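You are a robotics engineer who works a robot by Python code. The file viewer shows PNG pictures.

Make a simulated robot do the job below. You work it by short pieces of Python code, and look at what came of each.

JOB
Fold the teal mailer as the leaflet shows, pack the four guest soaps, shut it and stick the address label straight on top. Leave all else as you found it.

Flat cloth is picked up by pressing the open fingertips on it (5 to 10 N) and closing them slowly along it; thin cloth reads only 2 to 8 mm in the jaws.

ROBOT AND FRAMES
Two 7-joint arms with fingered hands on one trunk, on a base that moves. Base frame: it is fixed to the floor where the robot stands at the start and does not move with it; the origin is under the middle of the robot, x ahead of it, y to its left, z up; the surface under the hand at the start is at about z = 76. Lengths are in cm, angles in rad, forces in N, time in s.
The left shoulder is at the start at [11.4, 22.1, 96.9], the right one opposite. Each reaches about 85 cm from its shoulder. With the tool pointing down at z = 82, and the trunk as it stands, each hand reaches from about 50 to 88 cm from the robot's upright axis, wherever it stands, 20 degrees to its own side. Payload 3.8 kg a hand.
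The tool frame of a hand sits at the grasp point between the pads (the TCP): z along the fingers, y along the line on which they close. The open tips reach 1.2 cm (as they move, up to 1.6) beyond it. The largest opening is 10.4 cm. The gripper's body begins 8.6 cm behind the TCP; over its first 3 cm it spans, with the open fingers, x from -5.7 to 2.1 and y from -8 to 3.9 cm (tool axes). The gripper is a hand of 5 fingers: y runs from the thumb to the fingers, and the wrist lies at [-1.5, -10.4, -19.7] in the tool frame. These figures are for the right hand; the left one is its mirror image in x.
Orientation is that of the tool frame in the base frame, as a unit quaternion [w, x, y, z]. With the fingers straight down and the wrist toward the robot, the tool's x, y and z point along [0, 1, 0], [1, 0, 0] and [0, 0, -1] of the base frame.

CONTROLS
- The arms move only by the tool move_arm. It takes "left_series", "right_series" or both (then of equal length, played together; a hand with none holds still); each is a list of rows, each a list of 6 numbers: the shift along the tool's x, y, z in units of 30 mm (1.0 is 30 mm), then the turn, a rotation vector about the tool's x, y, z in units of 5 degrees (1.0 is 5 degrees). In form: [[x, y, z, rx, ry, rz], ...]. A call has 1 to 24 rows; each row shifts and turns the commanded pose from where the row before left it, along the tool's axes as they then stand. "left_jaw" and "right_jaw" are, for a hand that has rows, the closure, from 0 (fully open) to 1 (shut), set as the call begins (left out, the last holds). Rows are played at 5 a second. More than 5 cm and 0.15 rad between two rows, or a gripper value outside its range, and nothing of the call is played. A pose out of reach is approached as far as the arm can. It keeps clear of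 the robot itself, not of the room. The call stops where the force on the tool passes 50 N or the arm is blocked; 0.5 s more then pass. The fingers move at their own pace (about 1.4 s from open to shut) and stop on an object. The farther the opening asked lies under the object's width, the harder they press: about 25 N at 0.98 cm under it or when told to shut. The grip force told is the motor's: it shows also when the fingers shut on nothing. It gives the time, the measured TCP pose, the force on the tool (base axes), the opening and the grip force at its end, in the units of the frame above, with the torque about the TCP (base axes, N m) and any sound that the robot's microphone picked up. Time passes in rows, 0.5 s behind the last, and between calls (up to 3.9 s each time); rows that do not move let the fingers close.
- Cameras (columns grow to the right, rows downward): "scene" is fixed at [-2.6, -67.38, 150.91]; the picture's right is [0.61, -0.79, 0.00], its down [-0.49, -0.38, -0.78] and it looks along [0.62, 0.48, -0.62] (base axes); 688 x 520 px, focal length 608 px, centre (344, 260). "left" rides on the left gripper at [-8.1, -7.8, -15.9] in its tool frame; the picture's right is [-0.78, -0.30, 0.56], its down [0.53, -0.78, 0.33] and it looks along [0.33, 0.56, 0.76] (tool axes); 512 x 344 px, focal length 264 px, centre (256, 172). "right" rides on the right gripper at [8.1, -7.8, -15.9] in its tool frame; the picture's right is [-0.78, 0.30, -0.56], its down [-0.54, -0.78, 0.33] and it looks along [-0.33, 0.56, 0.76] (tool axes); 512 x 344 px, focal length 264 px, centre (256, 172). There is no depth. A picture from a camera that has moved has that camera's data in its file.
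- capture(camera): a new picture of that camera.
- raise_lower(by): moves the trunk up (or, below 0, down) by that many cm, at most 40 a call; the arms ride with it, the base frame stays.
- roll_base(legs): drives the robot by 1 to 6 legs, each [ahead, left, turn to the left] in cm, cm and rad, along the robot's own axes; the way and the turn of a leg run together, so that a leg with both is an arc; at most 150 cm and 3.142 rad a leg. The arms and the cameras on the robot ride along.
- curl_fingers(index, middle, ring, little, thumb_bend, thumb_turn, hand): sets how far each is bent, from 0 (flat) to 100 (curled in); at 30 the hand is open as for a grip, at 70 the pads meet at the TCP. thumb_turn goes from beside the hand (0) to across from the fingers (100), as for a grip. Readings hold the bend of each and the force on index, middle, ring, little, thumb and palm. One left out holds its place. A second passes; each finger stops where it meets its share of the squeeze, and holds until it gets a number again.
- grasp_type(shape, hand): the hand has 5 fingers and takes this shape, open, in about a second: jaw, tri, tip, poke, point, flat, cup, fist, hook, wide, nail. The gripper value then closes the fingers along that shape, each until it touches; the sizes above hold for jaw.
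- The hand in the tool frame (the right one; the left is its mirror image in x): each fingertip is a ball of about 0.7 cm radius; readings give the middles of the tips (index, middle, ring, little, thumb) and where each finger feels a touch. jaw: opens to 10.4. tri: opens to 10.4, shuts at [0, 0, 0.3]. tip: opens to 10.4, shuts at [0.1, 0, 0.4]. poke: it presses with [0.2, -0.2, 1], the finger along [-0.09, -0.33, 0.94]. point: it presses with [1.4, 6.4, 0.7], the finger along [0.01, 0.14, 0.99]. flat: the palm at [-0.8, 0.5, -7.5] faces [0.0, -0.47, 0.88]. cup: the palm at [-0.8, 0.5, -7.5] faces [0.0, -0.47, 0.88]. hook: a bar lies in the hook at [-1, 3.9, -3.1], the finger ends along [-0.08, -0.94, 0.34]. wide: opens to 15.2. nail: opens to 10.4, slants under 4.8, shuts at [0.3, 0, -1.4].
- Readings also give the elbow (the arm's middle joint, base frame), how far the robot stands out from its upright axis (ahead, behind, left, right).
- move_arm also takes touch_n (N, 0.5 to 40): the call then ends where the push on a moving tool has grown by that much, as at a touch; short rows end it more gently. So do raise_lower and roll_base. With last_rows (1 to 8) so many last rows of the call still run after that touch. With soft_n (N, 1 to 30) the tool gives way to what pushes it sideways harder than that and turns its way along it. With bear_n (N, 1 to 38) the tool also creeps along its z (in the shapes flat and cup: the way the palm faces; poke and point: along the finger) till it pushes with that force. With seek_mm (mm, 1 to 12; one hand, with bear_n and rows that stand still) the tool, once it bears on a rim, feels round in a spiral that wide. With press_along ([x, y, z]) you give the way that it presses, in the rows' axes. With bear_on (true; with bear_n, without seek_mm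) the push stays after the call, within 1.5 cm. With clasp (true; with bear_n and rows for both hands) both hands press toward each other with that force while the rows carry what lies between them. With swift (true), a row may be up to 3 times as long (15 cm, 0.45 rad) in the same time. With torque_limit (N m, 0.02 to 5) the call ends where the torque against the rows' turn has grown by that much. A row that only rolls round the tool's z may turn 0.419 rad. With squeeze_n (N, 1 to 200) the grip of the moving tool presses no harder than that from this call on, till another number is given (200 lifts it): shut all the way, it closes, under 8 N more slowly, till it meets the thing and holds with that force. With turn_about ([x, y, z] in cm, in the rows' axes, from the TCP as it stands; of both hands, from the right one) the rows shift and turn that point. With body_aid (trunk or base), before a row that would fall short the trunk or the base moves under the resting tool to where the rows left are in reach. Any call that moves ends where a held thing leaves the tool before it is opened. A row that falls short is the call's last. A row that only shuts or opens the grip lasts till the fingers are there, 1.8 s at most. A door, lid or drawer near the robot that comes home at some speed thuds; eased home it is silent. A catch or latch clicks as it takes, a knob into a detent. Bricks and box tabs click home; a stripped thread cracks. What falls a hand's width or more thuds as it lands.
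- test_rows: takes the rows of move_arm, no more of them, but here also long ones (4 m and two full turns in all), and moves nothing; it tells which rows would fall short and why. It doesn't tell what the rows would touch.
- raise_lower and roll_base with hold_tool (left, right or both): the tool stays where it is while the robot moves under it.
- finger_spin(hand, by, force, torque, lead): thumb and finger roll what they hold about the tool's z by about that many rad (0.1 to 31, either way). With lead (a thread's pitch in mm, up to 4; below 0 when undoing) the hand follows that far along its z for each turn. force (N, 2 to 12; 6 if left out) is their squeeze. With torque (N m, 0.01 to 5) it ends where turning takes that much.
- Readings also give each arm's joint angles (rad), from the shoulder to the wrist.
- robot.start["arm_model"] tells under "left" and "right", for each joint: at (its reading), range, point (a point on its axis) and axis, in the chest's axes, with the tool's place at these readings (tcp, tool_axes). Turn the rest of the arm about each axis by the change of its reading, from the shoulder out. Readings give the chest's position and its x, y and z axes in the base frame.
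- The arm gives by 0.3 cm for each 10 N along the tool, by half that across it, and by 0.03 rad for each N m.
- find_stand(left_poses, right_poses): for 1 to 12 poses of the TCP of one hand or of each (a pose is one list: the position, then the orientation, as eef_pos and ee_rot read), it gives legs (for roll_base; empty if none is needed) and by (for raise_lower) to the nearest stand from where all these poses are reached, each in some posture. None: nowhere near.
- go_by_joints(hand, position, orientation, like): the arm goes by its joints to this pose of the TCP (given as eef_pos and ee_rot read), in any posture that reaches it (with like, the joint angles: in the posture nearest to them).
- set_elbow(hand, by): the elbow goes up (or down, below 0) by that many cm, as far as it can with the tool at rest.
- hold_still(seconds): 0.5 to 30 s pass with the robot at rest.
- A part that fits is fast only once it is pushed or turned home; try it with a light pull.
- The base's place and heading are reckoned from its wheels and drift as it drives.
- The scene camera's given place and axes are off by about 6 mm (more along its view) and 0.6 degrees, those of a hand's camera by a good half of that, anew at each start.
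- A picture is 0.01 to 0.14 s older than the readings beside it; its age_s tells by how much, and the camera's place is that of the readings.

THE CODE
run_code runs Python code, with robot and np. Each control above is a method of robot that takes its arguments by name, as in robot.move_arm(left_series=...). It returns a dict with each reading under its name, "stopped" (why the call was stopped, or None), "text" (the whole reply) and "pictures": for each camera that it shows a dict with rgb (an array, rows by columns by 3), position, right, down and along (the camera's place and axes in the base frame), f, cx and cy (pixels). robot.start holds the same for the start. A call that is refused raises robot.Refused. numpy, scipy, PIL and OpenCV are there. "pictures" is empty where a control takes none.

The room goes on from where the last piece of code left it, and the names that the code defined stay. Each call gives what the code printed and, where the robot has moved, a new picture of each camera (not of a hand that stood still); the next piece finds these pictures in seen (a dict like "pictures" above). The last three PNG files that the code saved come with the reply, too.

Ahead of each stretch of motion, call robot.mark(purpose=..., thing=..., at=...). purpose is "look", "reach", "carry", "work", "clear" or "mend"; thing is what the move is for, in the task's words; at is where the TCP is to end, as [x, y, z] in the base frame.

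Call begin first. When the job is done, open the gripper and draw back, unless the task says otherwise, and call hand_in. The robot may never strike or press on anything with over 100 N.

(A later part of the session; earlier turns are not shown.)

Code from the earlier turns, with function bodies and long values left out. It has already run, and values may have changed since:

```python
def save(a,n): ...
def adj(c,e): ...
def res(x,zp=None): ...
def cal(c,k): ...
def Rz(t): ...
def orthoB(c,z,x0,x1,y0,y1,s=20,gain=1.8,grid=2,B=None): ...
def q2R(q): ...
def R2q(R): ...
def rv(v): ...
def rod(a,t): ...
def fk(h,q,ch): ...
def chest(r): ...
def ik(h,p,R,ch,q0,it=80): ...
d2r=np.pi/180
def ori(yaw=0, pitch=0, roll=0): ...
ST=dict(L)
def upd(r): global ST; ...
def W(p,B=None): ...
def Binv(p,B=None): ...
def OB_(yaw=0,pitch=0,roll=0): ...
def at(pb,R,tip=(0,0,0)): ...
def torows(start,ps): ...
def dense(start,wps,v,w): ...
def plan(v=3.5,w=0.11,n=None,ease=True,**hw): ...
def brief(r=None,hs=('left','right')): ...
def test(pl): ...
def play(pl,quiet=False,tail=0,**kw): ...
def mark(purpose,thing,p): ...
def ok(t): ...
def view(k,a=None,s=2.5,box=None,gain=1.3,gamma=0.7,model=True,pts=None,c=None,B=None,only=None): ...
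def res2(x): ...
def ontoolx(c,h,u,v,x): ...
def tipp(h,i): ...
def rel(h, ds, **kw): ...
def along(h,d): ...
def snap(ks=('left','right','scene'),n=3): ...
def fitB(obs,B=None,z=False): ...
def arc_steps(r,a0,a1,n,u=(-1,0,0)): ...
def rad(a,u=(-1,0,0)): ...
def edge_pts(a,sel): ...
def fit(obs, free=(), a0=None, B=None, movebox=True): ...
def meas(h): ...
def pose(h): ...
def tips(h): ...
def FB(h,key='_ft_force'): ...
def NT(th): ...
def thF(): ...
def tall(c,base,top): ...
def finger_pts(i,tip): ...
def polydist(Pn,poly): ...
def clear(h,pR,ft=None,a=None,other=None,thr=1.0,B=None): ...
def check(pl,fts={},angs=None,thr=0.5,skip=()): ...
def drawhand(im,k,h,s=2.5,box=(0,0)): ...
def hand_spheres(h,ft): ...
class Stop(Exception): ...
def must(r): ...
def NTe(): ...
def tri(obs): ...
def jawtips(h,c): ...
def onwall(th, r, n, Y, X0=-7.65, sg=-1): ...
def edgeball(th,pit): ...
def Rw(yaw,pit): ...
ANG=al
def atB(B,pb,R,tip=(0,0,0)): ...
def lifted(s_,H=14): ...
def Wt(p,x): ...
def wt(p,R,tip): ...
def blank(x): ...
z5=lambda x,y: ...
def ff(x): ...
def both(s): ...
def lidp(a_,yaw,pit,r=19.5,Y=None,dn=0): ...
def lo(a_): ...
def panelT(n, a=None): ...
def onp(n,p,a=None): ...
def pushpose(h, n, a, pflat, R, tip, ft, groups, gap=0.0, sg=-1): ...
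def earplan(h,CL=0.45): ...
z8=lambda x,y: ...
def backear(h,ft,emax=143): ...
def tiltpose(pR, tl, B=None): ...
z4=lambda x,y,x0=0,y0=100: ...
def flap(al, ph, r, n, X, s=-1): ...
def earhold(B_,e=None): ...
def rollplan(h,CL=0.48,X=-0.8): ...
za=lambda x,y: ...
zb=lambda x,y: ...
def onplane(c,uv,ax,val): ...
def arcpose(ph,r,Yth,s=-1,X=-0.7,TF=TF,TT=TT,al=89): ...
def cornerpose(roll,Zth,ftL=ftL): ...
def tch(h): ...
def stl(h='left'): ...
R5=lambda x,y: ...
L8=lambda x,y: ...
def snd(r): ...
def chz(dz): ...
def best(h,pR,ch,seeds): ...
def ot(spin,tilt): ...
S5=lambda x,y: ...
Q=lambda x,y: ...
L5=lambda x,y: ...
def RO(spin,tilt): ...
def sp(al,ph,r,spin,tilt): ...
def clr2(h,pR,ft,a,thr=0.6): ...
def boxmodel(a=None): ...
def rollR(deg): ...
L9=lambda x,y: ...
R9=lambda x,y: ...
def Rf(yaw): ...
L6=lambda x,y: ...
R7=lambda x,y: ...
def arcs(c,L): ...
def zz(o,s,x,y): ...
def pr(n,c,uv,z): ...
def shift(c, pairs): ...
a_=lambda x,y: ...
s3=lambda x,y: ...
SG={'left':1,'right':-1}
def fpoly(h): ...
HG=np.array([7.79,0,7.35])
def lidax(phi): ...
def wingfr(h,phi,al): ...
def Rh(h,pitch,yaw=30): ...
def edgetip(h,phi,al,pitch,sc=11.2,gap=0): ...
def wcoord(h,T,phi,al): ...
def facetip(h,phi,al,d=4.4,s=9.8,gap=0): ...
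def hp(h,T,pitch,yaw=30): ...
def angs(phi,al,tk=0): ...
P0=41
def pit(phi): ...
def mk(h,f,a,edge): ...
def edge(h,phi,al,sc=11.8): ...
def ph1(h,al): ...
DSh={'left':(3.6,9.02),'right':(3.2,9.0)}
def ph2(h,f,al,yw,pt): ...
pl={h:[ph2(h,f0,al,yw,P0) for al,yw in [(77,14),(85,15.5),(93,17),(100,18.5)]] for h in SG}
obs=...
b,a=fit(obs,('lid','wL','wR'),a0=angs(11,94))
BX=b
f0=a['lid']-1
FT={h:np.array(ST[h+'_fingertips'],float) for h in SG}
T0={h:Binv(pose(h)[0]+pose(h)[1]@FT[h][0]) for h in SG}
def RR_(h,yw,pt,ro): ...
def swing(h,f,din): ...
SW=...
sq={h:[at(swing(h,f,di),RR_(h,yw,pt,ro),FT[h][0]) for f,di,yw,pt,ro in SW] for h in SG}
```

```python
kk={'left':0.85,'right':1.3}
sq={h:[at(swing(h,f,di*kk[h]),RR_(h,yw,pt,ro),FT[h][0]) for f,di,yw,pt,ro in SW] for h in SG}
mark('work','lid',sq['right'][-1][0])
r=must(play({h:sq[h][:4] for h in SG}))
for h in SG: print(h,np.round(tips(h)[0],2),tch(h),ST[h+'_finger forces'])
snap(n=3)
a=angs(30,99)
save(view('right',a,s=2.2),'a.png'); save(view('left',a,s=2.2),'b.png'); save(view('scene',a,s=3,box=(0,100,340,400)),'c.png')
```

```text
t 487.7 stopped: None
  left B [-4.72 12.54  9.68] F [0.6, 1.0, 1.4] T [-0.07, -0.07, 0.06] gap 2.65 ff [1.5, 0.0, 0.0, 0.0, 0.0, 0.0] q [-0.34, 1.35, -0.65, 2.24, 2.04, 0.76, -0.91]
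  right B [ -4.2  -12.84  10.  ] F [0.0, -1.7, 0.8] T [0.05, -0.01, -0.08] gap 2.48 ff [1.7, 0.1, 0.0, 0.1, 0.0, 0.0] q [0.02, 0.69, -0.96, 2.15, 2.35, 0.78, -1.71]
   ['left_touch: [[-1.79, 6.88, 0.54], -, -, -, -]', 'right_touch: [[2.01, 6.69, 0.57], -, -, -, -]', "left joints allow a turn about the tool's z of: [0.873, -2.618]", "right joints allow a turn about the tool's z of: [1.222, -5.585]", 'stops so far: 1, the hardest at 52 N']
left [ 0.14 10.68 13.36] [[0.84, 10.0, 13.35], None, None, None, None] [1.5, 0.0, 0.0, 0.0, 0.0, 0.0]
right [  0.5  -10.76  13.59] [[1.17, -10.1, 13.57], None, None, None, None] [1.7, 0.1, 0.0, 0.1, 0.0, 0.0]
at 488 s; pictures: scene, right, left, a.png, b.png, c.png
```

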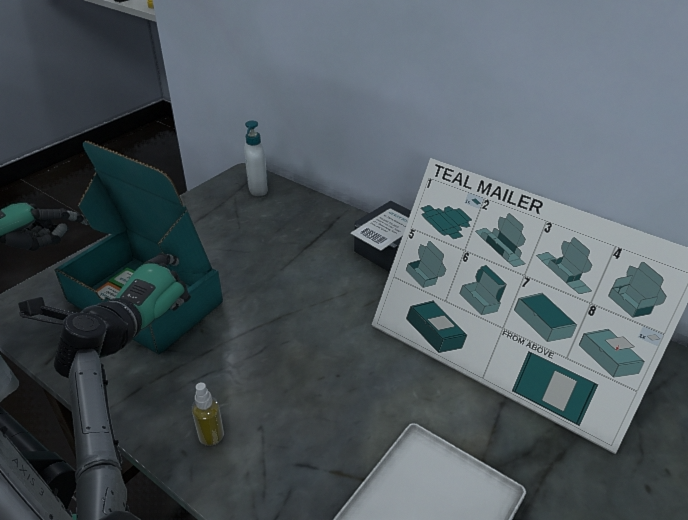

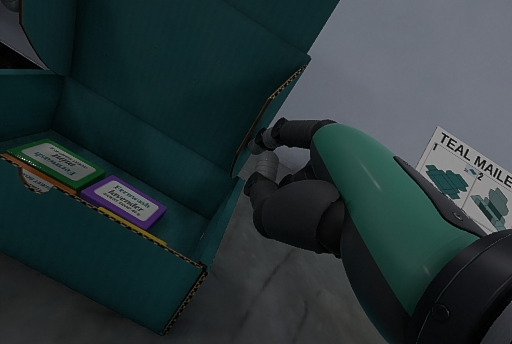

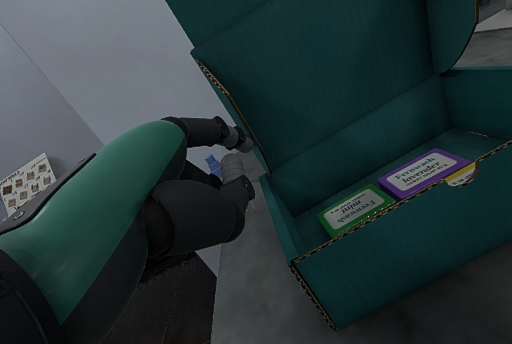

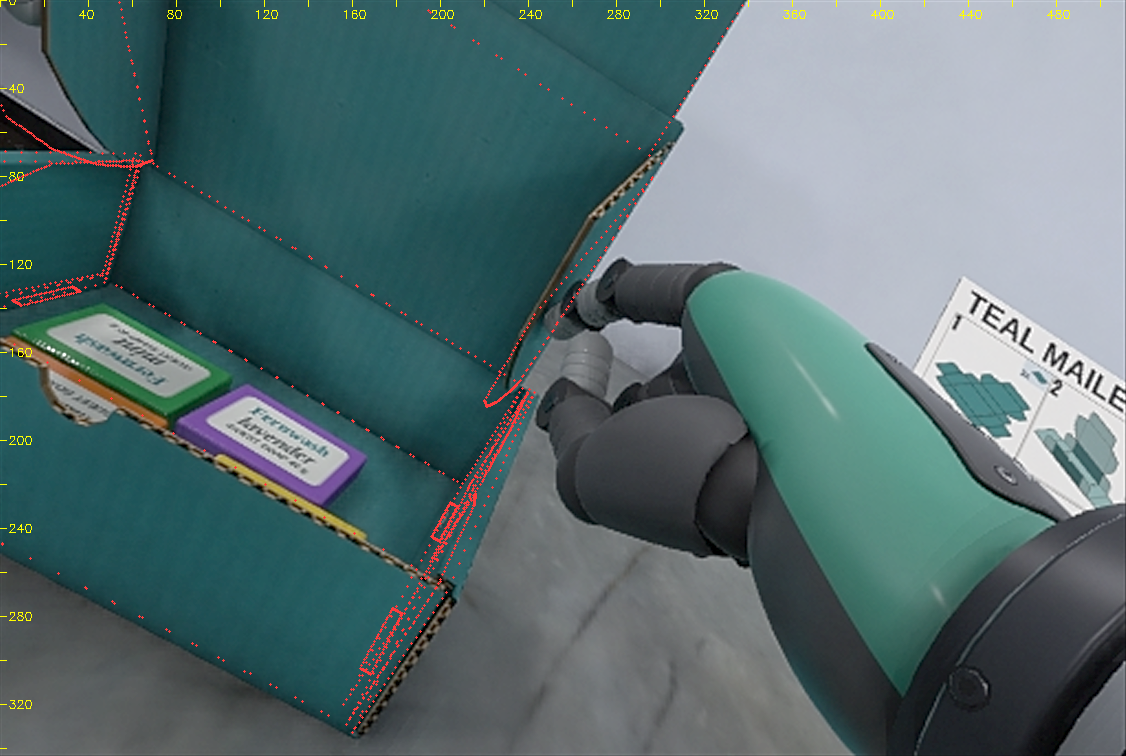

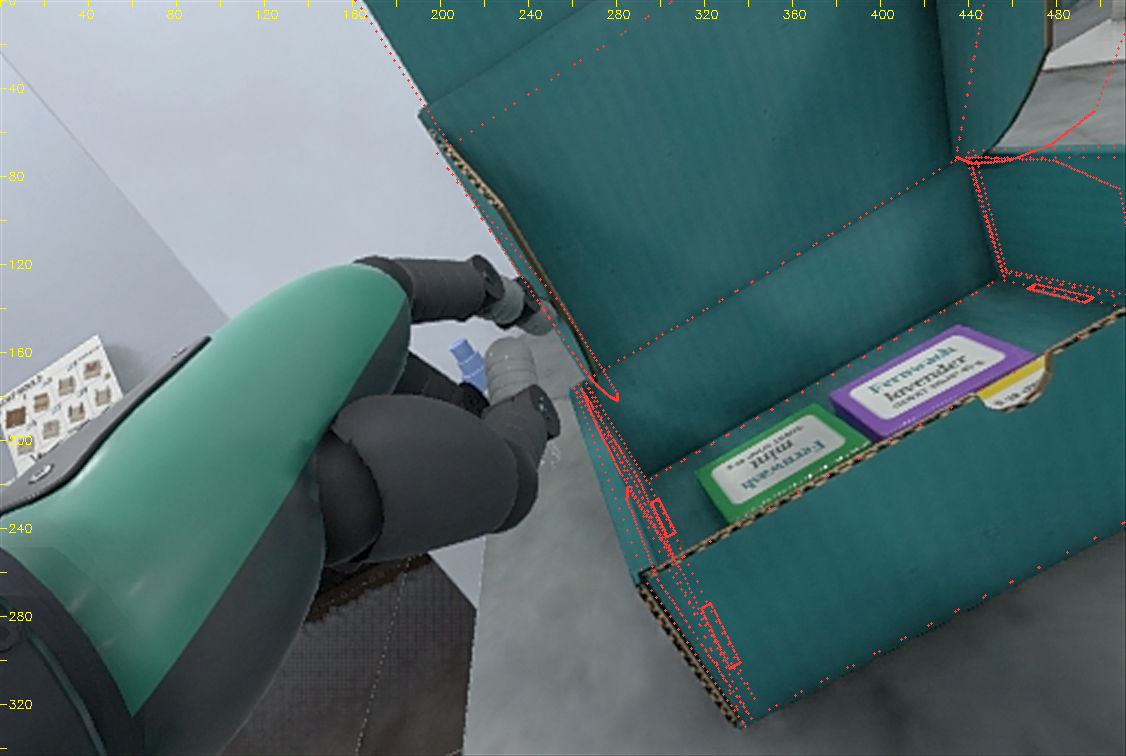

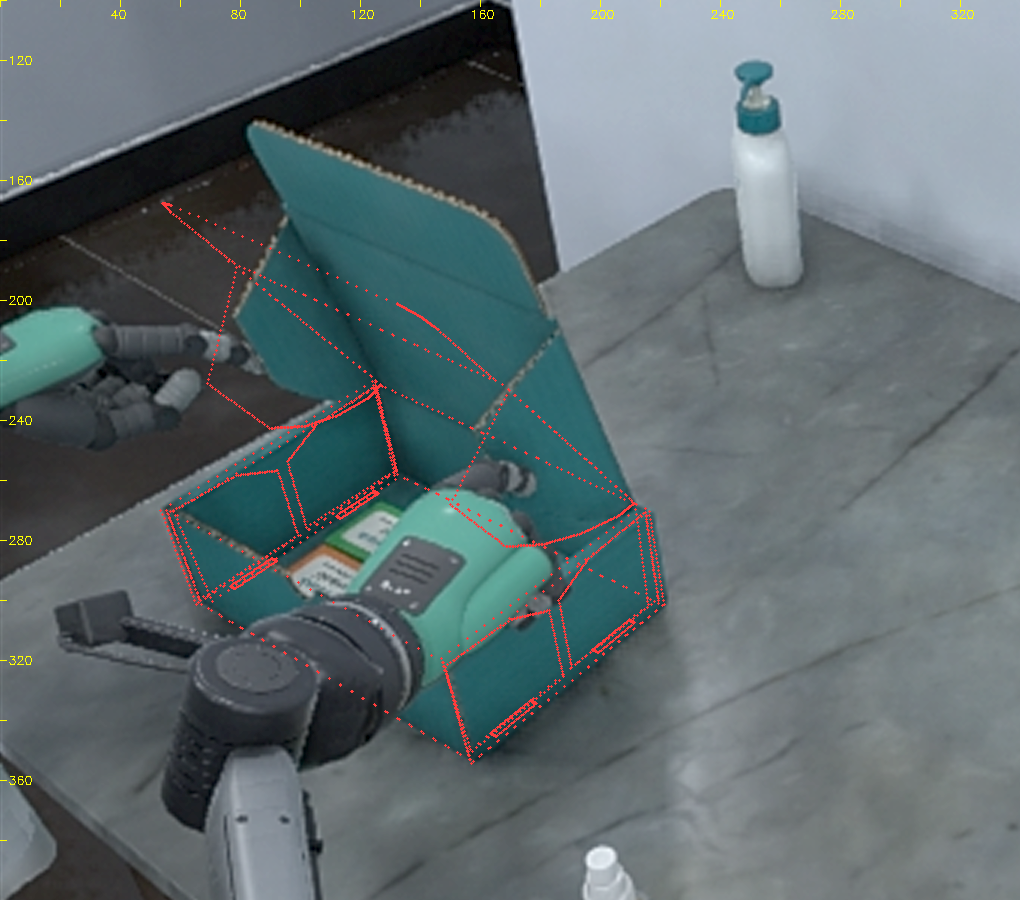

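```python
def tritips(h,c):
    o=np.array([[0.9,5.9,0.33],[-0.9,5.85,0.4],[-2.5,-0.65,-5.6],[-3.65,-0.8,-6.2],[0,-5.94,0.2]]); s_=np.array([[0.83,0.7,0.42],[-0.88,0.7,0.4],[-2.5,-0.65,-5.6],[-3.65,-0.8,-6.2],[0,-0.9,0.35]])
    f=o+(s_-o)*c
    if h=='left': f[:,0]*=-1
    return f
def Cori(h,phi,de=25,ta=35):
    s_,n_=lidax(phi); z0=np.array([0,-SG[h],0.]); y0=-n_
    z1=np.cos(ta*d2r)*z0-np.sin(ta*d2r)*s_
    y=np.cos(de*d2r)*y0+np.sin(de*d2r)*z1; z=-np.sin(de*d2r)*y0+np.cos(de*d2r)*z1
    return Rz(BX['th'])@np.column_stack([np.cross(y,z),y,z])
JC=0.6
def Cpose(h,phi,Yt,s=11.3,n=4.0,de=25,ta=35,ft=None):
    # thumb ball at lid coordinates (s,n) and |Y|=Yt
    s_,n_=lidax(phi); ft=tritips(h,JC) if ft is None else ft
    return at(HG+s*s_+n*n_+np.array([0,SG[h]*Yt,0]),Cori(h,phi,de,ta),ft[4])
def lidco(h,pR,ft,phi):
    s_,n_=lidax(phi); P=Binv(ft@pR[1].T+pR[0])-HG; return np.round(np.column_stack([P@s_,P@n_,P[:,1]*SG[h]]),2)
for de,ta in ((25,35),(30,30),(28,20)):
    print(de,ta,lidco('right',Cpose('right',10,11.1,de=de,ta=ta),tritips('right',JC),10)[[0,1,4]].tolist())
seeds={h:np.array(ST[h+'_joint angles']) for h in SG}
for h in SG:
    for f in (10,35,57):
        pR=Cpose(h,f,11.1,de=30,ta=30); print(h,f,clear(h,pR,tritips(h,JC),angs(f,98,55),thr=1.0),np.round(pR[0]+pR[1]@[-1.5*-SG[h],-10.4,-19.7],1))
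```

```text
25 35 [[10.57, -1.12, 8.57], [9.14, -1.1, 9.56], [11.3, 4.0, 11.1]]
30 30 [[10.58, -0.89, 8.13], [9.06, -0.86, 9.0], [11.3, 4.0, 11.1]]
28 20 [[11.16, -0.99, 8.22], [9.52, -0.96, 8.81], [11.3, 4.0, 11.1]]
left 10 {'tht-wL': 0.0, 'f1t-lid': 0.1, 'f0t-lid': 0.1} [ 43.4  41.  103.8]
left 35 {'tht-wL': 0.0, 'f1t-lid': 0.1, 'f0t-lid': 0.1} [ 35.3  40.5 100.2]
left 57 {'tht-wL': 0.0, 'f1t-lid': 0.1, 'f0t-lid': 0.1} [30.  40.2 94.4]
right 10 {'tht-wR': 0.0, 'f1t-lid': 0.1, 'f0t-lid': 0.1} [ 47.3 -19.  103.8]
right 35 {'tht-wR': 0.0, 'f1t-lid': 0.1, 'f0t-lid': 0.1} [ 39.2 -19.5 100.2]
right 57 {'tht-wR': 0.0, 'f1t-lid': 0.1, 'f0t-lid': 0.1} [ 33.9 -19.9  94.4]
at 488 s; pictures: none, as the robot has not moved
```

```python
FT={h:np.array(ST[h+'_fingertips'],float) for h in SG}
DE,TA=28,28
def tuckfr(phi,be):
    s_,n_=lidax(phi); b_=be*d2r
    return HG+15*s_,np.cos(b_)*s_+np.sin(b_)*n_,np.sin(b_)*s_-np.cos(b_)*n_   # crease, along the flap, outer normal
gL=Cpose('left',9,18.0,de=DE,ta=TA)
cur={h:pose(h) for h in SG}
def shifted(h,d): return (cur[h][0]+Rz(BX['th'])@np.array(d,float),cur[h][1])
O_,t_,m_=tuckfr(9,0)
gR=at(O_+10.0*t_+[-0.6,0.8,0],OB_(0,20))
wL=[shifted('left',(0.3,2.5,0.3)),shifted('left',(0.3,6.0,1.2)),gL]
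wR=[shifted('right',(0.3,-2.5,0.3)),shifted('right',(-0.3,-6.0,1.8)),at((-4.5,-15,23),OB_(14,28)),at((-1.5,-6,31.5),OB_(5,22)),gR]
plL=plan(v=3.0,w=0.1,left=wL); plR=plan(v=3.0,w=0.1,right=wR); print(len(plL['left']),len(plR['right']))
pl=plan(v=3.0,w=0.1,left=wL,right=wR); N=len(pl['left'])
# keep the first outward steps symmetric
first={h:[shifted(h,(0.1,SG[h]*0.8,0.05)),shifted(h,(0.3,SG[h]*2.4,0.3)),shifted(h,(0.1,SG[h]*4.5,0.9))] for h in SG}
def plan_from(st,v=3.0,w=0.1,**hw):
    D={h:dense(st[h],x,v,w) for h,x in hw.items()}; N=int(np.ceil(max(d for d,f in D.values()))+1)
    stp=np.ones(N); stp[-1]=0.5; s=np.cumsum(stp)/stp.sum()
    return {h:[f(x) for x in s] for h,(d,f) in D.items()}
rest=plan_from({h:first[h][-1] for h in SG},left=[shifted('left',(0.8,7.0,2.2)),gL],right=wR[2:])
pl={h:first[h]+rest[h] for h in SG}; N=len(pl['left'])
check(pl,FT,[angs(13,x) for x in [92,75,58]+[55]*(N-3)],thr=1.5); test(pl)
```

```text
16 15
check left {'f0t-wL': (-0.1, 1), 'f0-wL': (0.4, 1)}
check right {'f0t-wR': (-0.2, 3), 'f0-wR': (0.4, 1), 'f0t-tuck': (1.5, 9)}
test 17 rows: right hand would fall short: row 8, 9 (row 8: joint 4, 5 at its end (1 is at the shoulder); short by 2.1 cm and 0.035 rad; another posture of the arm reaches the last pose; with body_aid the robot looks for a place from which the rows are in reach)
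left fingertips at the last pose, as now bent (base frame): [[51.1, 25.2, 94.6], [46.9, 33.5, 96.0], [46.9, 34.6, 94.9], [47.2, 35.6, 94.1], [49.1, 28.6, 95.9]]
right fingertips at the last pose, as now bent (base frame): [[50.5, 13.7, 110.4], [42.4, 10.7, 113.5], [42.0, 9.1, 114.0], [41.9, 7.9, 114.3], [46.9, 13.3, 112.0]]
at 488 s; pictures: scene
```

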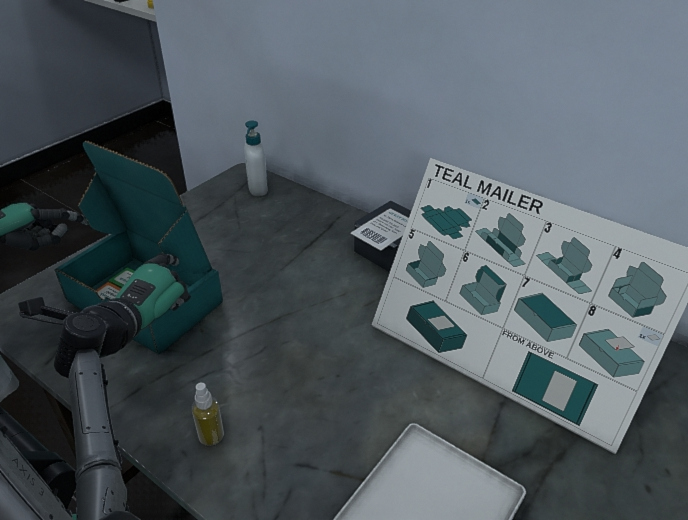

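```python
def tpinch(phi,be,pitch,u=3.8,Y=0.8,yaw=0):
    O_,t_,m_=tuckfr(phi,be); return at(O_+u*t_+[0,Y,0],OB_(yaw,pitch),(0,0,0.35))
gR=at(O_+9.5*t_+[-0.6,0.8,0],OB_(0,22))
wR2=[at((0.5,-20.5,19),OB_(18,30)),at((2.5,-15,29.5),OB_(10,24)),at((3.0,-6,32),OB_(3,22)),gR]
rest=plan_from({h:first[h][-1] for h in SG},left=[shifted('left',(0.8,7.0,2.2)),gL],right=wR2)
pl={h:first[h]+rest[h] for h in SG}; N=len(pl['left'])
check(pl,FT,[angs(13,x) for x in [92,75,58]+[55]*(N-3)],thr=1.5); test(pl)
fold=[tpinch(9,max(0,p_-9-min(20,(p_-10)*0.6)),p_) for p_ in (22,35,50,65,80,95)]
tt=test({'right':pl['right'][::2]+fold})
for pR,p_ in zip(fold,(22,35,50,65,80,95)): print(p_,clear('right',pR,jawtips('right',1),angs(9,55,max(0,p_-29)),other=(gL,tritips('left',0)),thr=1.5))
```

```text
check left {'f0t-wL': (-0.1, 1), 'f0-wL': (0.4, 1)}
check right {'f0t-wR': (0.1, 1), 'f0-wR': (0.4, 1)}
test 17 rows: right hand would fall short: row 7, 8, 9, 10, 11, 12, 13, 14, 15, 16 (row 7: joint 5 at its end (1 is at the shoulder); short by 1.4 cm and 0.017 rad; another posture of the arm reaches the last pose; with body_aid the robot looks for a place from which the rows are in reach)
left fingertips at the last pose, as now bent (base frame): [[51.1, 25.2, 94.6], [46.9, 33.5, 96.0], [46.9, 34.6, 94.9], [47.2, 35.6, 94.1], [49.1, 28.6, 95.9]]
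right fingertips at the last pose, as now bent (base frame): [[50.5, 13.8, 110.1], [42.3, 10.7, 112.9], [41.9, 9.1, 113.4], [41.8, 7.9, 113.7], [46.9, 13.3, 111.6]]
test 15 rows: right hand would fall short: row 4, 5, 6, 7, 8, 9, 10, 11, 12 (row 4: joint 3, 5 at its end (1 is at the shoulder); short by 0.9 cm and 0.017 rad; another posture of the arm reaches the last pose; with body_aid the robot looks for a place from which the rows are in reach)
right fingertips at the last pose, as now bent (base frame): [[42.4, 13.2, 105.5], [37.5, 10.3, 98.3], [37.0, 8.8, 97.9], [36.7, 7.6, 97.9], [40.0, 12.8, 102.4]]
22 {'f3t-tuck': -0.6, 'f1t-tuck': -0.5, 'f2t-tuck': -0.5, 'f0t-tuck': -0.5, 'f3-tuck': -0.3, 'f0-tuck': 0.4, 'tht-tuck': 0.4, 'f1-tuck': 0.5, 'f2-tuck': 0.5}
35 {'f3t-tuck': -0.8, 'f1t-tuck': -0.5, 'f2t-tuck': -0.5, 'f0t-tuck': -0.5, 'f3-tuck': -0.3, 'f0-tuck': 0.2, 'f1-tuck': 0.3, 'f2-tuck': 0.3, 'tht-tuck': 0.3}
50 {'f3t-tuck': -0.5, 'f3-tuck': -0.2, 'f2t-tuck': -0.2, 'f1t-tuck': -0.1, 'f0t-tuck': -0.1, 'tht-tuck': -0.0, 'f0-tuck': 0.6, 'f1-tuck': 0.6, 'f2-tuck': 0.6}
65 {'f3t-tuck': -0.5, 'f3-tuck': -0.2, 'f2t-tuck': -0.2, 'f1t-tuck': -0.1, 'f0t-tuck': -0.1, 'tht-tuck': -0.0, 'f0-tuck': 0.6, 'f1-tuck': 0.6, 'f2-tuck': 0.6}
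80 {'f3t-tuck': -0.5, 'f3-tuck': -0.2, 'f2t-tuck': -0.2, 'f1t-tuck': -0.1, 'f0t-tuck': -0.1, 'tht-tuck': -0.0, 'f0-tuck': 0.6, 'f1-tuck': 0.6, 'f2-tuck': 0.6}
95 {'f3t-tuck': -0.4, 'f3-tuck': -0.2, 'f2t-tuck': -0.2, 'f1t-tuck': -0.1, 'f0t-tuck': -0.1, 'tht-tuck': -0.0, 'f0-tuck': 0.6, 'f1-tuck': 0.6, 'f2-tuck': 0.6}
at 488 s; pictures: scene
```

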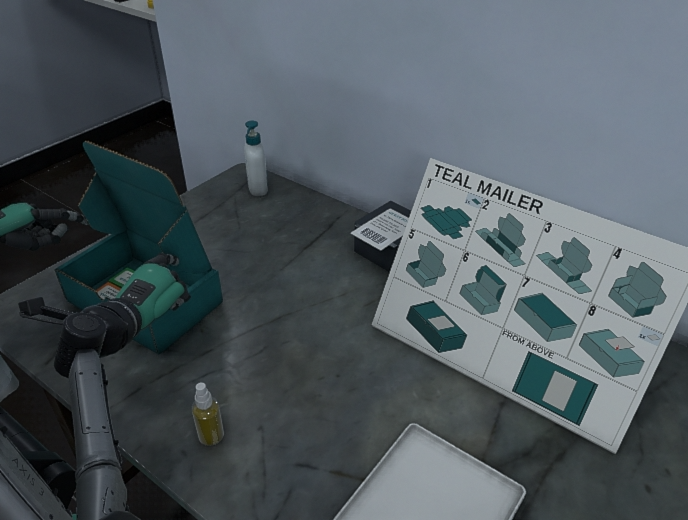

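```python
print(robot.start['arm_model']['left']['range'])
gLt=at(O_+9.5*t_+[-0.6,-0.8,0],OB_(0,22))
foldL=[tpinch(9,max(0,p_-9-min(20,(p_-10)*0.6)),p_,Y=-0.8) for p_ in (22,35,50,65,80,95)]
wL2=[first['left'][-1],at((0.5,20.5,19),OB_(-18,30)),at((2.5,15,29.5),OB_(-10,24)),at((3.0,6,32),OB_(-3,22)),gLt]
test({'left':wL2+foldL})
test({'right':[first['right'][-1],Cpose('right',9,18,de=DE,ta=TA),Cpose('right',9,11,de=DE,ta=TA),Cpose('right',35,11,de=DE,ta=TA),Cpose('right',57,11,de=DE,ta=TA)]})
test({'left':[first['left'][-1],Cpose('left',9,18,de=DE,ta=TA),Cpose('left',9,11,de=DE,ta=TA),Cpose('left',35,11,de=DE,ta=TA),Cpose('left',57,11,de=DE,ta=TA)]})
```

```text
[[-1.15192, 2.96706], [-0.40143, 2.56563], [-2.56563, 2.56563], [0.03491, 2.51327], [-2.86234, 2.86234], [-2.00713, 2.00713], [-3.00197, 3.00197]]
test 11 rows: left hand would fall short: row 4, 5, 6, 7, 8, 9, 10, 11 (row 4: joint 2, 4, 5 at its end (1 is at the shoulder); short by 9.6 cm and 0.14 rad; another posture of the arm reaches the last pose; with body_aid the robot looks for a place from which the rows are in reach)
left fingertips at the last pose, as now bent (base frame): [[42.7, 8.7, 105.6], [37.4, 10.7, 98.1], [36.9, 12.2, 97.8], [36.3, 13.4, 97.8], [40.3, 8.9, 102.2]]
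test 5 rows: every row is in reach
right fingertips at the last pose, as now bent (base frame): [[43.1, 4.1, 93.0], [40.5, -4.5, 91.1], [41.4, -5.7, 90.5], [42.3, -6.5, 90.2], [41.3, 0.6, 92.7]]
test 5 rows: every row is in reach
left fingertips at the last pose, as now bent (base frame): [[42.5, 17.6, 92.9], [38.5, 25.9, 91.1], [39.3, 27.1, 90.4], [40.0, 28.1, 90.1], [40.1, 21.1, 92.4]]
at 488 s; pictures: scene
```

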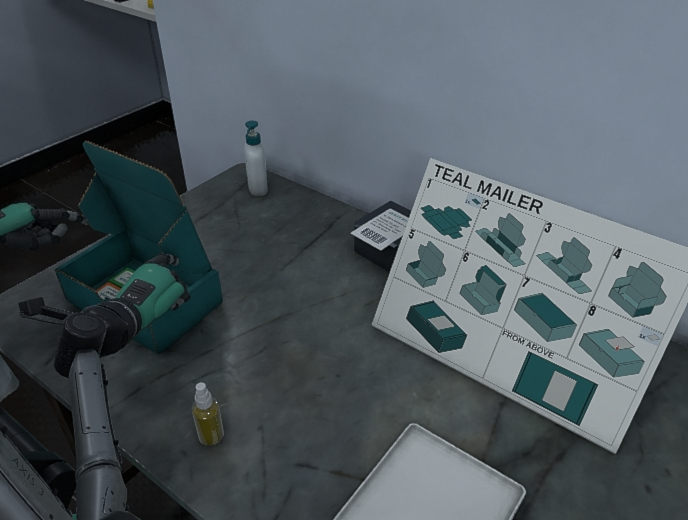

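```python
def tp2(phi,be,pitch,ro,u=3.8,Y=-7.8,back=0):
    O_,t_,m_=tuckfr(phi,be); R=OB_(0,pitch,ro); return at(O_+u*t_+[0,Y,0],R,(0,0,0.35+back))
ch=chest(ST)
for ro in (15,25,35,45):
    path=[first['right'][-1],at((1.5,-21,19),OB_(14,28,ro*0.5)),at((2.0,-17,27.5),OB_(5,24,ro*0.9)),tp2(9,0,22,ro,back=5.5)]+[tp2(9,max(0,p_-9-min(20,(p_-10)*0.6)),p_,ro) for p_ in (22,35,50,65,80,95)]
    print('roll',ro); t_=robot.test_rows(right_series=torows(pose('right'),path)); print(t_['text'].split('\n')[0])
    q_=np.array(ST['right_joint angles'])
    for pR in path:
        q_,e_,m__,pts=ik('right',pR[0],pR[1],ch,q_); print('   ',np.round(q_,2),round(e_,2),np.round(pts[3],0))
```

```text
roll 15
right hand would fall short: row 3, 4, 5, 6, 7 (row 3: joint 3, 5 at its end (1 is at the shoulder); short by 8.6 cm and 0.157 rad; another posture of the arm reaches the last pose; with body_aid the robot looks for a place from which the rows are in reach)
    [ 0.16  0.92 -1.06  2.21  2.38  0.81 -1.51] 0.0 [  6. -44. 105.]
    [ 1.41  1.15 -1.95  2.3   2.86  0.77 -1.37] 2.39 [ 16. -48. 120.]
    [ 1.36  1.07 -1.58  2.49  2.86  1.1  -1.54] 20.97 [ 19. -46. 120.]
    [ 0.18 -0.2  -0.52  2.29  2.86  1.44 -2.81] 0.91 [  9. -15.  96.]
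    [ 0.16 -0.09 -0.55  2.18  2.86  1.28 -2.68] 1.52 [  8. -18.  96.]
    [ 0.37  0.39 -0.87  2.22  2.79  1.13 -2.11] 0.0 [ 13. -31.  98.]
    [ 0.31  0.49 -0.99  2.19  2.35  0.94 -1.82] 0.0 [ 11. -34.  99.]
    [ 0.1   0.43 -0.92  2.07  1.73  0.72 -1.47] 0.0 [  6. -32.  97.]
    [ 0.11  0.42 -0.97  1.88  1.17  0.83 -1.  ] 0.0 [  6. -32.  97.]
    [ 0.17  0.36 -1.    1.61  0.8   1.08 -0.72] 0.0 [  7. -30.  96.]
roll 25
right hand would fall short: row 3, 4, 5, 6 (row 3: joint 3, 5 at its end (1 is at the shoulder); short by 5.7 cm and 0.105 rad; another posture of the arm reaches the last pose; with body_aid the robot looks for a place from which the rows are in reach)
    [ 0.16  0.92 -1.06  2.21  2.38  0.81 -1.51] 0.0 [  6. -44. 105.]
    [ 1.45  1.17 -1.99  2.27  2.86  0.65 -1.26] 0.49 [ 16. -48. 121.]
    [ 2.38  0.73 -2.57  2.4   2.86  0.76 -0.55] 12.69 [ 21. -40. 138.]
    [ 2.81 -0.18 -2.57  2.4   2.86  0.81  0.5 ] 21.08 [ 15. -15. 150.]
    [ 2.17  0.41 -2.41  2.25  2.86  0.96 -0.49] 15.79 [ 27. -32. 137.]
    [ 0.95  0.75 -1.4   2.23  2.86  1.04 -1.43] 1.69 [ 21. -40. 110.]
    [ 0.59  0.71 -1.22  2.2   2.39  0.9  -1.42] 0.0 [ 15. -39. 104.]
    [ 0.29  0.62 -1.05  2.07  1.76  0.72 -1.18] 0.0 [ 10. -37. 100.]
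    [ 0.23  0.56 -1.05  1.88  1.17  0.81 -0.79] 0.0 [  9. -35.  99.]
    [ 0.25  0.46 -1.05  1.63  0.79  1.04 -0.54] 0.0 [  9. -33.  98.]
roll 35
right hand would fall short: row 4, 5, 6 (row 4: joint 3, 5 at its end (1 is at the shoulder); short by 5.6 cm and 0.087 rad; another posture of the arm reaches the last pose; with body_aid the robot looks for a place from which the rows are in reach)
    [ 0.16  0.92 -1.06  2.21  2.38  0.81 -1.51] 0.0 [  6. -44. 105.]
    [ 1.45  1.2  -2.    2.24  2.8   0.52 -1.15] 0.0 [ 15. -48. 121.]
    [ 2.22  0.94 -2.57  2.33  2.86  0.58 -0.54] 0.41 [ 19. -45. 133.]
    [ 2.43  0.47 -2.57  2.33  2.86  0.77 -0.08] 9.01 [ 23. -34. 142.]
    [ 2.14  0.47 -2.47  2.2   2.86  0.83 -0.26] 5.42 [ 27. -34. 135.]
    [ 1.26  0.84 -1.72  2.21  2.78  0.86 -1.  ] 0.0 [ 22. -42. 116.]
    [ 0.76  0.82 -1.38  2.16  2.29  0.77 -1.06] 0.0 [ 17. -42. 108.]
    [ 0.42  0.73 -1.15  2.04  1.65  0.67 -0.83] 0.0 [ 12. -40. 103.]
    [ 0.35  0.65 -1.13  1.85  1.1   0.8  -0.52] 0.0 [ 11. -38. 101.]
    [ 0.34  0.54 -1.1   1.61  0.73  1.02 -0.33] 0.0 [ 11. -35.  99.]
roll 45
every row is in reach
    [ 0.16  0.92 -1.06  2.21  2.38  0.81 -1.51] 0.0 [  6. -44. 105.]
    [ 1.45  1.22 -2.01  2.2   2.67  0.41 -0.98] 0.0 [ 15. -49. 121.]
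    [ 1.91  1.15 -2.28  2.27  2.73  0.39 -0.55] 0.0 [ 16. -48. 126.]
    [ 1.98  0.92 -2.29  2.26  2.86  0.57 -0.42] 0.0 [ 21. -44. 129.]
    [ 1.73  0.79 -2.13  2.15  2.85  0.65 -0.47] 0.0 [ 25. -41. 125.]
    [ 1.23  0.89 -1.73  2.15  2.55  0.66 -0.71] 0.0 [ 21. -43. 116.]
    [ 0.75  0.87 -1.35  2.09  2.04  0.59 -0.7 ] 0.0 [ 16. -42. 108.]
    [ 0.48  0.78 -1.17  1.97  1.39  0.59 -0.41] 0.0 [ 13. -41. 104.]
    [ 0.44  0.7  -1.16  1.79  0.94  0.79 -0.2 ] 0.0 [ 13. -39. 102.]
    [ 0.41  0.58 -1.12  1.56  0.61  1.02 -0.09] 0.0 [ 13. -36. 100.]
at 488 s; pictures: scene
```

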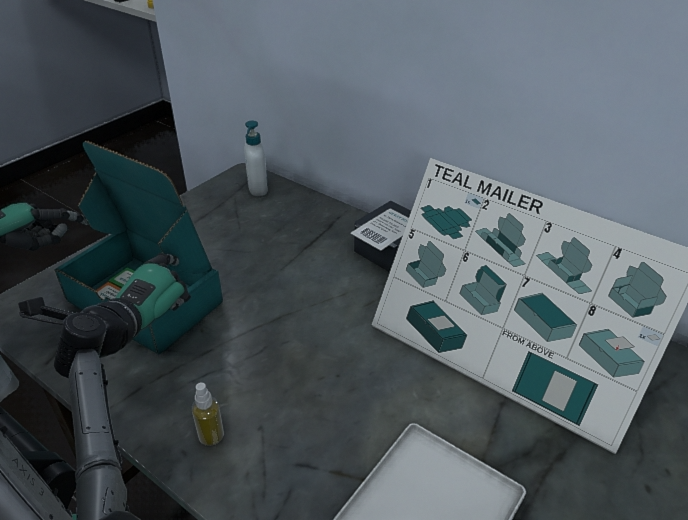

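```python
def tpL(phi,be,pitch,ro,u=3.8,Y=7.6,back=0):
    O_,t_,m_=tuckfr(phi,be); R=OB_(0,pitch,-ro); return at(O_+u*t_+[0,Y,0],R,(0,0,0.35+back))
PS=(22,35,50,65,80,95,110,120)
for ro in (45,55,65):
    path=[first['left'][-1],at((1.5,21,18),OB_(-14,28,-ro*0.6)),at((2.5,17.5,25.5),OB_(-5,24,-ro*0.95)),tpL(9,0,22,ro,back=5.5)]+[tpL(9,max(0,p_-9-min(15,(p_-10)*0.6)),p_,ro) for p_ in PS]
    print('roll',ro); t_=robot.test_rows(left_series=torows(pose('left'),path)); print(t_['text'].split('\n')[0])
    q_=np.array(ST['left_joint angles'])
    for pR in path:
        q_,e_,m__,pts=ik('left',pR[0],pR[1],ch,q_); print('   ',np.round(q_,2),round(e_,2),np.round(pts[3],0),np.round(pts[5],0))
    for pR,p_ in zip(path[4:],PS): print(p_,{k:v for k,v in clear('left',pR,tritips('left',1),angs(9,55,max(0,p_-24)),thr=1.2).items() if not k.endswith('t-tuck')})
```

```text
roll 45
every row is in reach
    [-0.15  1.56 -0.88  2.22  1.97  0.82 -0.65] 0.0 [  4.  51. 121.] [17. 33. 97.]
    [ 0.02  1.77 -0.76  1.99  1.06  0.47  0.72] 0.0 [  5.  51. 128.] [ 27.  45. 104.]
    [ 0.15  1.86 -0.74  2.09  1.03  0.44  1.1 ] 0.0 [  4.  51. 131.] [ 28.  43. 110.]
    [ 0.47  1.77 -0.85  2.27  1.71  0.14  0.5 ] 0.0 [  3.  51. 128.] [ 29.  37. 114.]
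    [ 0.58  1.55 -0.99  2.23  2.59  0.16 -0.52] 0.0 [  5.  51. 122.] [ 30.  33. 110.]
    [ 0.43  1.54 -0.96  2.22  1.8   0.38  0.04] 0.0 [  5.  51. 122.] [ 28.  33. 107.]
    [ 0.3   1.47 -0.97  2.16  1.46  0.66  0.1 ] 0.0 [  5.  51. 119.] [ 27.  33. 102.]
    [ 0.21  1.34 -0.96  2.03  1.19  0.89  0.09] 0.0 [  5.  50. 116.] [26. 33. 97.]
    [ 0.15  1.18 -0.9   1.85  0.92  1.08  0.09] 0.0 [  5.  48. 111.] [27. 33. 92.]
    [ 0.11  0.98 -0.79  1.63  0.63  1.27  0.12] 0.0 [  5.  45. 106.] [30. 33. 88.]
    [ 0.12  0.73 -0.63  1.37  0.32  1.48  0.18] 0.0 [  6.  40. 102.] [33. 33. 84.]
    [ 0.18  0.57 -0.51  1.17  0.12  1.66  0.2 ] 0.0 [ 8. 37. 99.] [36. 33. 82.]
22 {'f0-tuck': 0.4, 'f1-tuck': 0.7, 'f2-tuck': 1.0}
35 {'f0-tuck': 0.7, 'f1-tuck': 1.1, 'f2-tuck': 1.1}
50 {'f0-tuck': 0.7, 'f1-tuck': 1.1, 'f2-tuck': 1.1}
65 {'f0-tuck': 0.7, 'f1-tuck': 1.1, 'f2-tuck': 1.1}
80 {'f0-tuck': 0.7, 'f1-tuck': 1.1, 'f2-tuck': 1.1}
95 {'f0-tuck': 0.7, 'f1-tuck': 1.1, 'f2-tuck': 1.1}
110 {'f0-tuck': 0.7, 'f1-tuck': 1.1, 'f2-tuck': 1.1}
120 {'cam-oL': 0.2, 'f3t-wL': 0.3, 'cam-F': 0.5, 'cam-eFL': 0.5, 'f0-tuck': 0.7, 'f2t-wL': 0.7, 'wrist-table': 0.8, 'f3-wL': 1.0, 'cam-iL': 1.0, 'f1-tuck': 1.1, 'f2-tuck': 1.1, 'f2-wL': 1.1}
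roll 55
every row is in reach
    [-0.15  1.56 -0.88  2.22  1.97  0.82 -0.65] 0.0 [  4.  51. 121.] [17. 33. 97.]
    [-0.04  1.73 -0.69  1.91  0.84  0.55  0.97] 0.0 [  5.  51. 127.] [ 28.  47. 103.]
    [ 0.05  1.79 -0.66  1.97  0.82  0.59  1.35] 0.0 [  5.  51. 129.] [ 29.  45. 107.]
    [ 0.21  1.74 -0.69  2.14  1.04  0.35  1.22] 0.0 [  4.  51. 128.] [ 30.  39. 111.]
    [ 0.21  1.5  -0.66  2.13  1.16  0.18  0.95] 0.0 [  5.  51. 121.] [ 31.  35. 108.]
    [ 0.12  1.46 -0.66  2.1   1.2   0.41  0.69] 0.0 [  5.  51. 119.] [ 30.  35. 104.]
    [ 0.1   1.38 -0.72  2.03  1.06  0.66  0.55] 0.0 [  5.  50. 117.] [ 29.  35. 100.]
    [ 0.09  1.26 -0.76  1.91  0.87  0.88  0.47] 0.0 [  5.  49. 113.] [29. 35. 96.]
    [ 0.1   1.1  -0.75  1.74  0.65  1.08  0.42] 0.0 [  5.  47. 109.] [30. 35. 92.]
    [ 0.11  0.92 -0.68  1.53  0.41  1.29  0.4 ] 0.0 [  6.  44. 105.] [32. 35. 88.]
    [ 0.18  0.72 -0.58  1.29  0.17  1.53  0.38] 0.0 [  8.  40. 102.] [36. 35. 85.]
    [ 0.26  0.61 -0.55  1.11  0.04  1.72  0.33] 0.0 [ 10.  38. 100.] [38. 36. 83.]
22 {'f0-tuck': 0.4, 'f1-tuck': 0.8, 'f2-tuck': 1.2}
35 {'f0-tuck': 0.7, 'f1-tuck': 1.1}
50 {'f0-tuck': 0.7, 'f1-tuck': 1.1}
65 {'f0-tuck': 0.7, 'f1-tuck': 1.1}
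80 {'f0-tuck': 0.7, 'f1-tuck': 1.1}
95 {'f0-tuck': 0.7, 'f1-tuck': 1.1}
110 {'f0-tuck': 0.7, 'thb-wL': 0.7, 'f1-tuck': 1.1}
120 {'thb-wL': 0.3, 'f2t-wL': 0.4, 'f0-tuck': 0.7, 'f2-wL': 0.8, 'f3t-wL': 0.9, 'f1-tuck': 1.1}
roll 65
every row is in reach
    [-0.15  1.56 -0.88  2.22  1.97  0.82 -0.65] 0.0 [  4.  51. 121.] [17. 33. 97.]
    [-0.08  1.67 -0.63  1.82  0.64  0.63  1.2 ] 0.0 [  5.  51. 125.] [ 28.  48. 102.]
    [ 0.    1.66 -0.6   1.85  0.63  0.72  1.58] 0.0 [  5.  51. 125.] [ 31.  47. 105.]
    [ 0.09  1.63 -0.6   1.99  0.77  0.52  1.52] 0.0 [  5.  51. 124.] [ 31.  42. 107.]
    [ 0.19  1.42 -0.66  2.01  0.68  0.35  1.47] 0.0 [  6.  51. 118.] [ 32.  37. 105.]
    [ 0.11  1.36 -0.64  1.97  0.76  0.52  1.16] 0.0 [  5.  50. 116.] [ 31.  37. 102.]
    [ 0.09  1.27 -0.66  1.89  0.71  0.74  0.95] 0.0 [  5.  49. 114.] [31. 37. 98.]
    [ 0.1   1.15 -0.68  1.76  0.57  0.95  0.82] 0.0 [  5.  48. 111.] [32. 37. 94.]
    [ 0.12  1.01 -0.66  1.6   0.4   1.16  0.73] 0.0 [  6.  46. 107.] [33. 37. 91.]
    [ 0.17  0.84 -0.61  1.41  0.21  1.38  0.66] 0.0 [  7.  43. 104.] [35. 37. 88.]
    [ 0.27  0.7  -0.58  1.19  0.05  1.62  0.55] 0.0 [ 10.  40. 102.] [38. 37. 86.]
    [ 0.37  0.64 -0.62  1.03 -0.02  1.79  0.44] 0.0 [ 12.  38. 102.] [41. 37. 85.]
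22 {'f0-tuck': 0.4, 'f1-tuck': 0.8, 'f2-tuck': 1.2}
35 {'f0-tuck': 0.7, 'f2-tuck': 1.2}
50 {'f0-tuck': 0.7, 'f2-tuck': 1.2}
65 {'f0-tuck': 0.7, 'f2-tuck': 1.2}
80 {'f0-tuck': 0.7, 'f2-tuck': 1.2}
95 {'f0-tuck': 0.7, 'thb-wL': 0.9, 'f2-tuck': 1.2}
110 {'thb-wL': -0.3, 'f0-tuck': 0.7, 'f2-tuck': 1.2, 'th-wL': 1.2, 'f2t-wL': 1.2}
120 {'thb-wL': -0.8, 'f2t-wL': 0.6, 'f2-wL': 0.7, 'f0-tuck': 0.8, 'th-wL': 0.9, 'f2-tuck': 1.2}
at 488 s; pictures: scene
```

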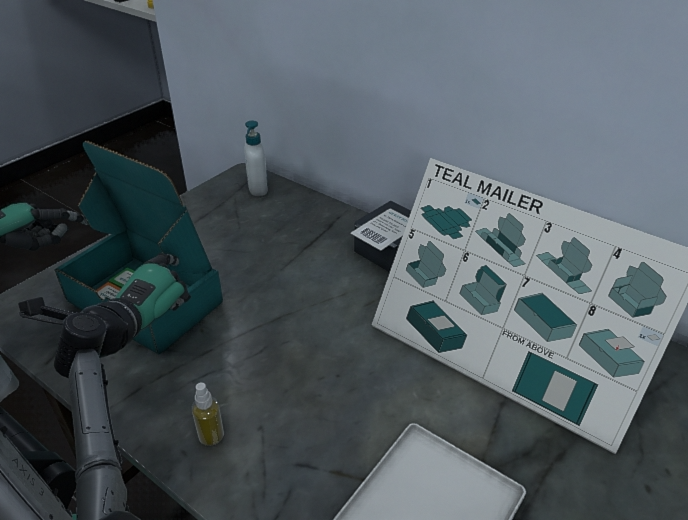

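```python
RO_=55
gR=Cpose('right',9,18.0,de=DE,ta=TA)
rest=plan_from({h:first[h][-1] for h in SG},right=[shifted('right',(0.8,-7.0,2.2)),gR],left=[at((1.5,21,18),OB_(-14,28,-RO_*0.6)),at((2.5,17.5,25.0),OB_(-5,24,-RO_*0.95)),tpL(9,0,22,RO_,back=5.0)])
pl={h:first[h]+rest[h] for h in SG}; N=len(pl['left'])
check(pl,FT,[angs(13,x) for x in [92,75,58]+[55]*(N-3)],thr=1.5); t_=test(pl); assert ok(t_)
mark('reach','tuck flap',tpL(9,0,22,RO_)[0])
r=must(play(pl))
for h in ('left','right'):
    r=upd(robot.grasp_type(shape='tri',hand=h)); print(h,ST[h+'_fingertips'])
snap(n=3)
a=angs(9,55)
save(view('right',a,s=2.2),'a.png'); save(view('left',a,s=2.2),'b.png'); save(view('scene',a,s=3,box=(0,100,340,400)),'c.png')
```

```text
check left {'f0t-wL': (-0.1, 1), 'f0-wL': (0.4, 1)}
check right {'f0t-wR': (0.1, 1), 'f0-wR': (0.4, 1)}
test 17 rows: every row is in reach
left fingertips at the last pose, as now bent (base frame): [[50.1, 22.6, 108.3], [42.7, 28.2, 107.0], [42.7, 29.4, 106.0], [42.9, 30.5, 105.3], [46.5, 24.7, 108.3]]
right fingertips at the last pose, as now bent (base frame): [[52.7, -2.2, 94.9], [49.8, -10.9, 96.0], [50.0, -12.2, 95.0], [50.4, -13.0, 94.1], [51.4, -5.7, 96.3]]
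t 491.9 stopped: None
  left B [ 3.74 12.07 28.57] F [0.1, -0.4, 0.9] T [0.02, 0.0, 0.01] gap 2.64 ff [0.1, 0.1, 0.1, 0.0, 0.1, 0.0] q [-0.31, 1.99, -0.31, 2.13, 1.4, 0.59, 1.02]
  right B [  4.97 -16.89  17.83] F [-0.6, -0.1, 0.3] T [-0.02, 0.02, 0.01] gap 2.47 ff [0.1, 0.0, 0.0, 0.1, 0.1, 0.1] q [1.29, 0.86, -1.72, 1.46, 2.75, -0.66, -0.36]
   ["left joints allow a turn about the tool's z of: [5.76, -3.316]", "right joints allow a turn about the tool's z of: [2.443, -1.222]", 'stops so far: 1, the hardest at 52 N']
left [[-0.88, 5.84, 0.18], [0.9, 5.53, 0.4], [2.5, -0.75, -5.6], [3.75, -0.87, -6.2], [-0.06, -5.41, 0.32]]
right [[0.93, 5.83, 0.3], [-0.92, 4.98, 0.55], [-2.53, -0.82, -5.81], [-3.66, -0.89, -6.38], [0.12, -5.51, 0.32]]
at 496 s; pictures: scene, right, left, a.png, b.png, c.png
```

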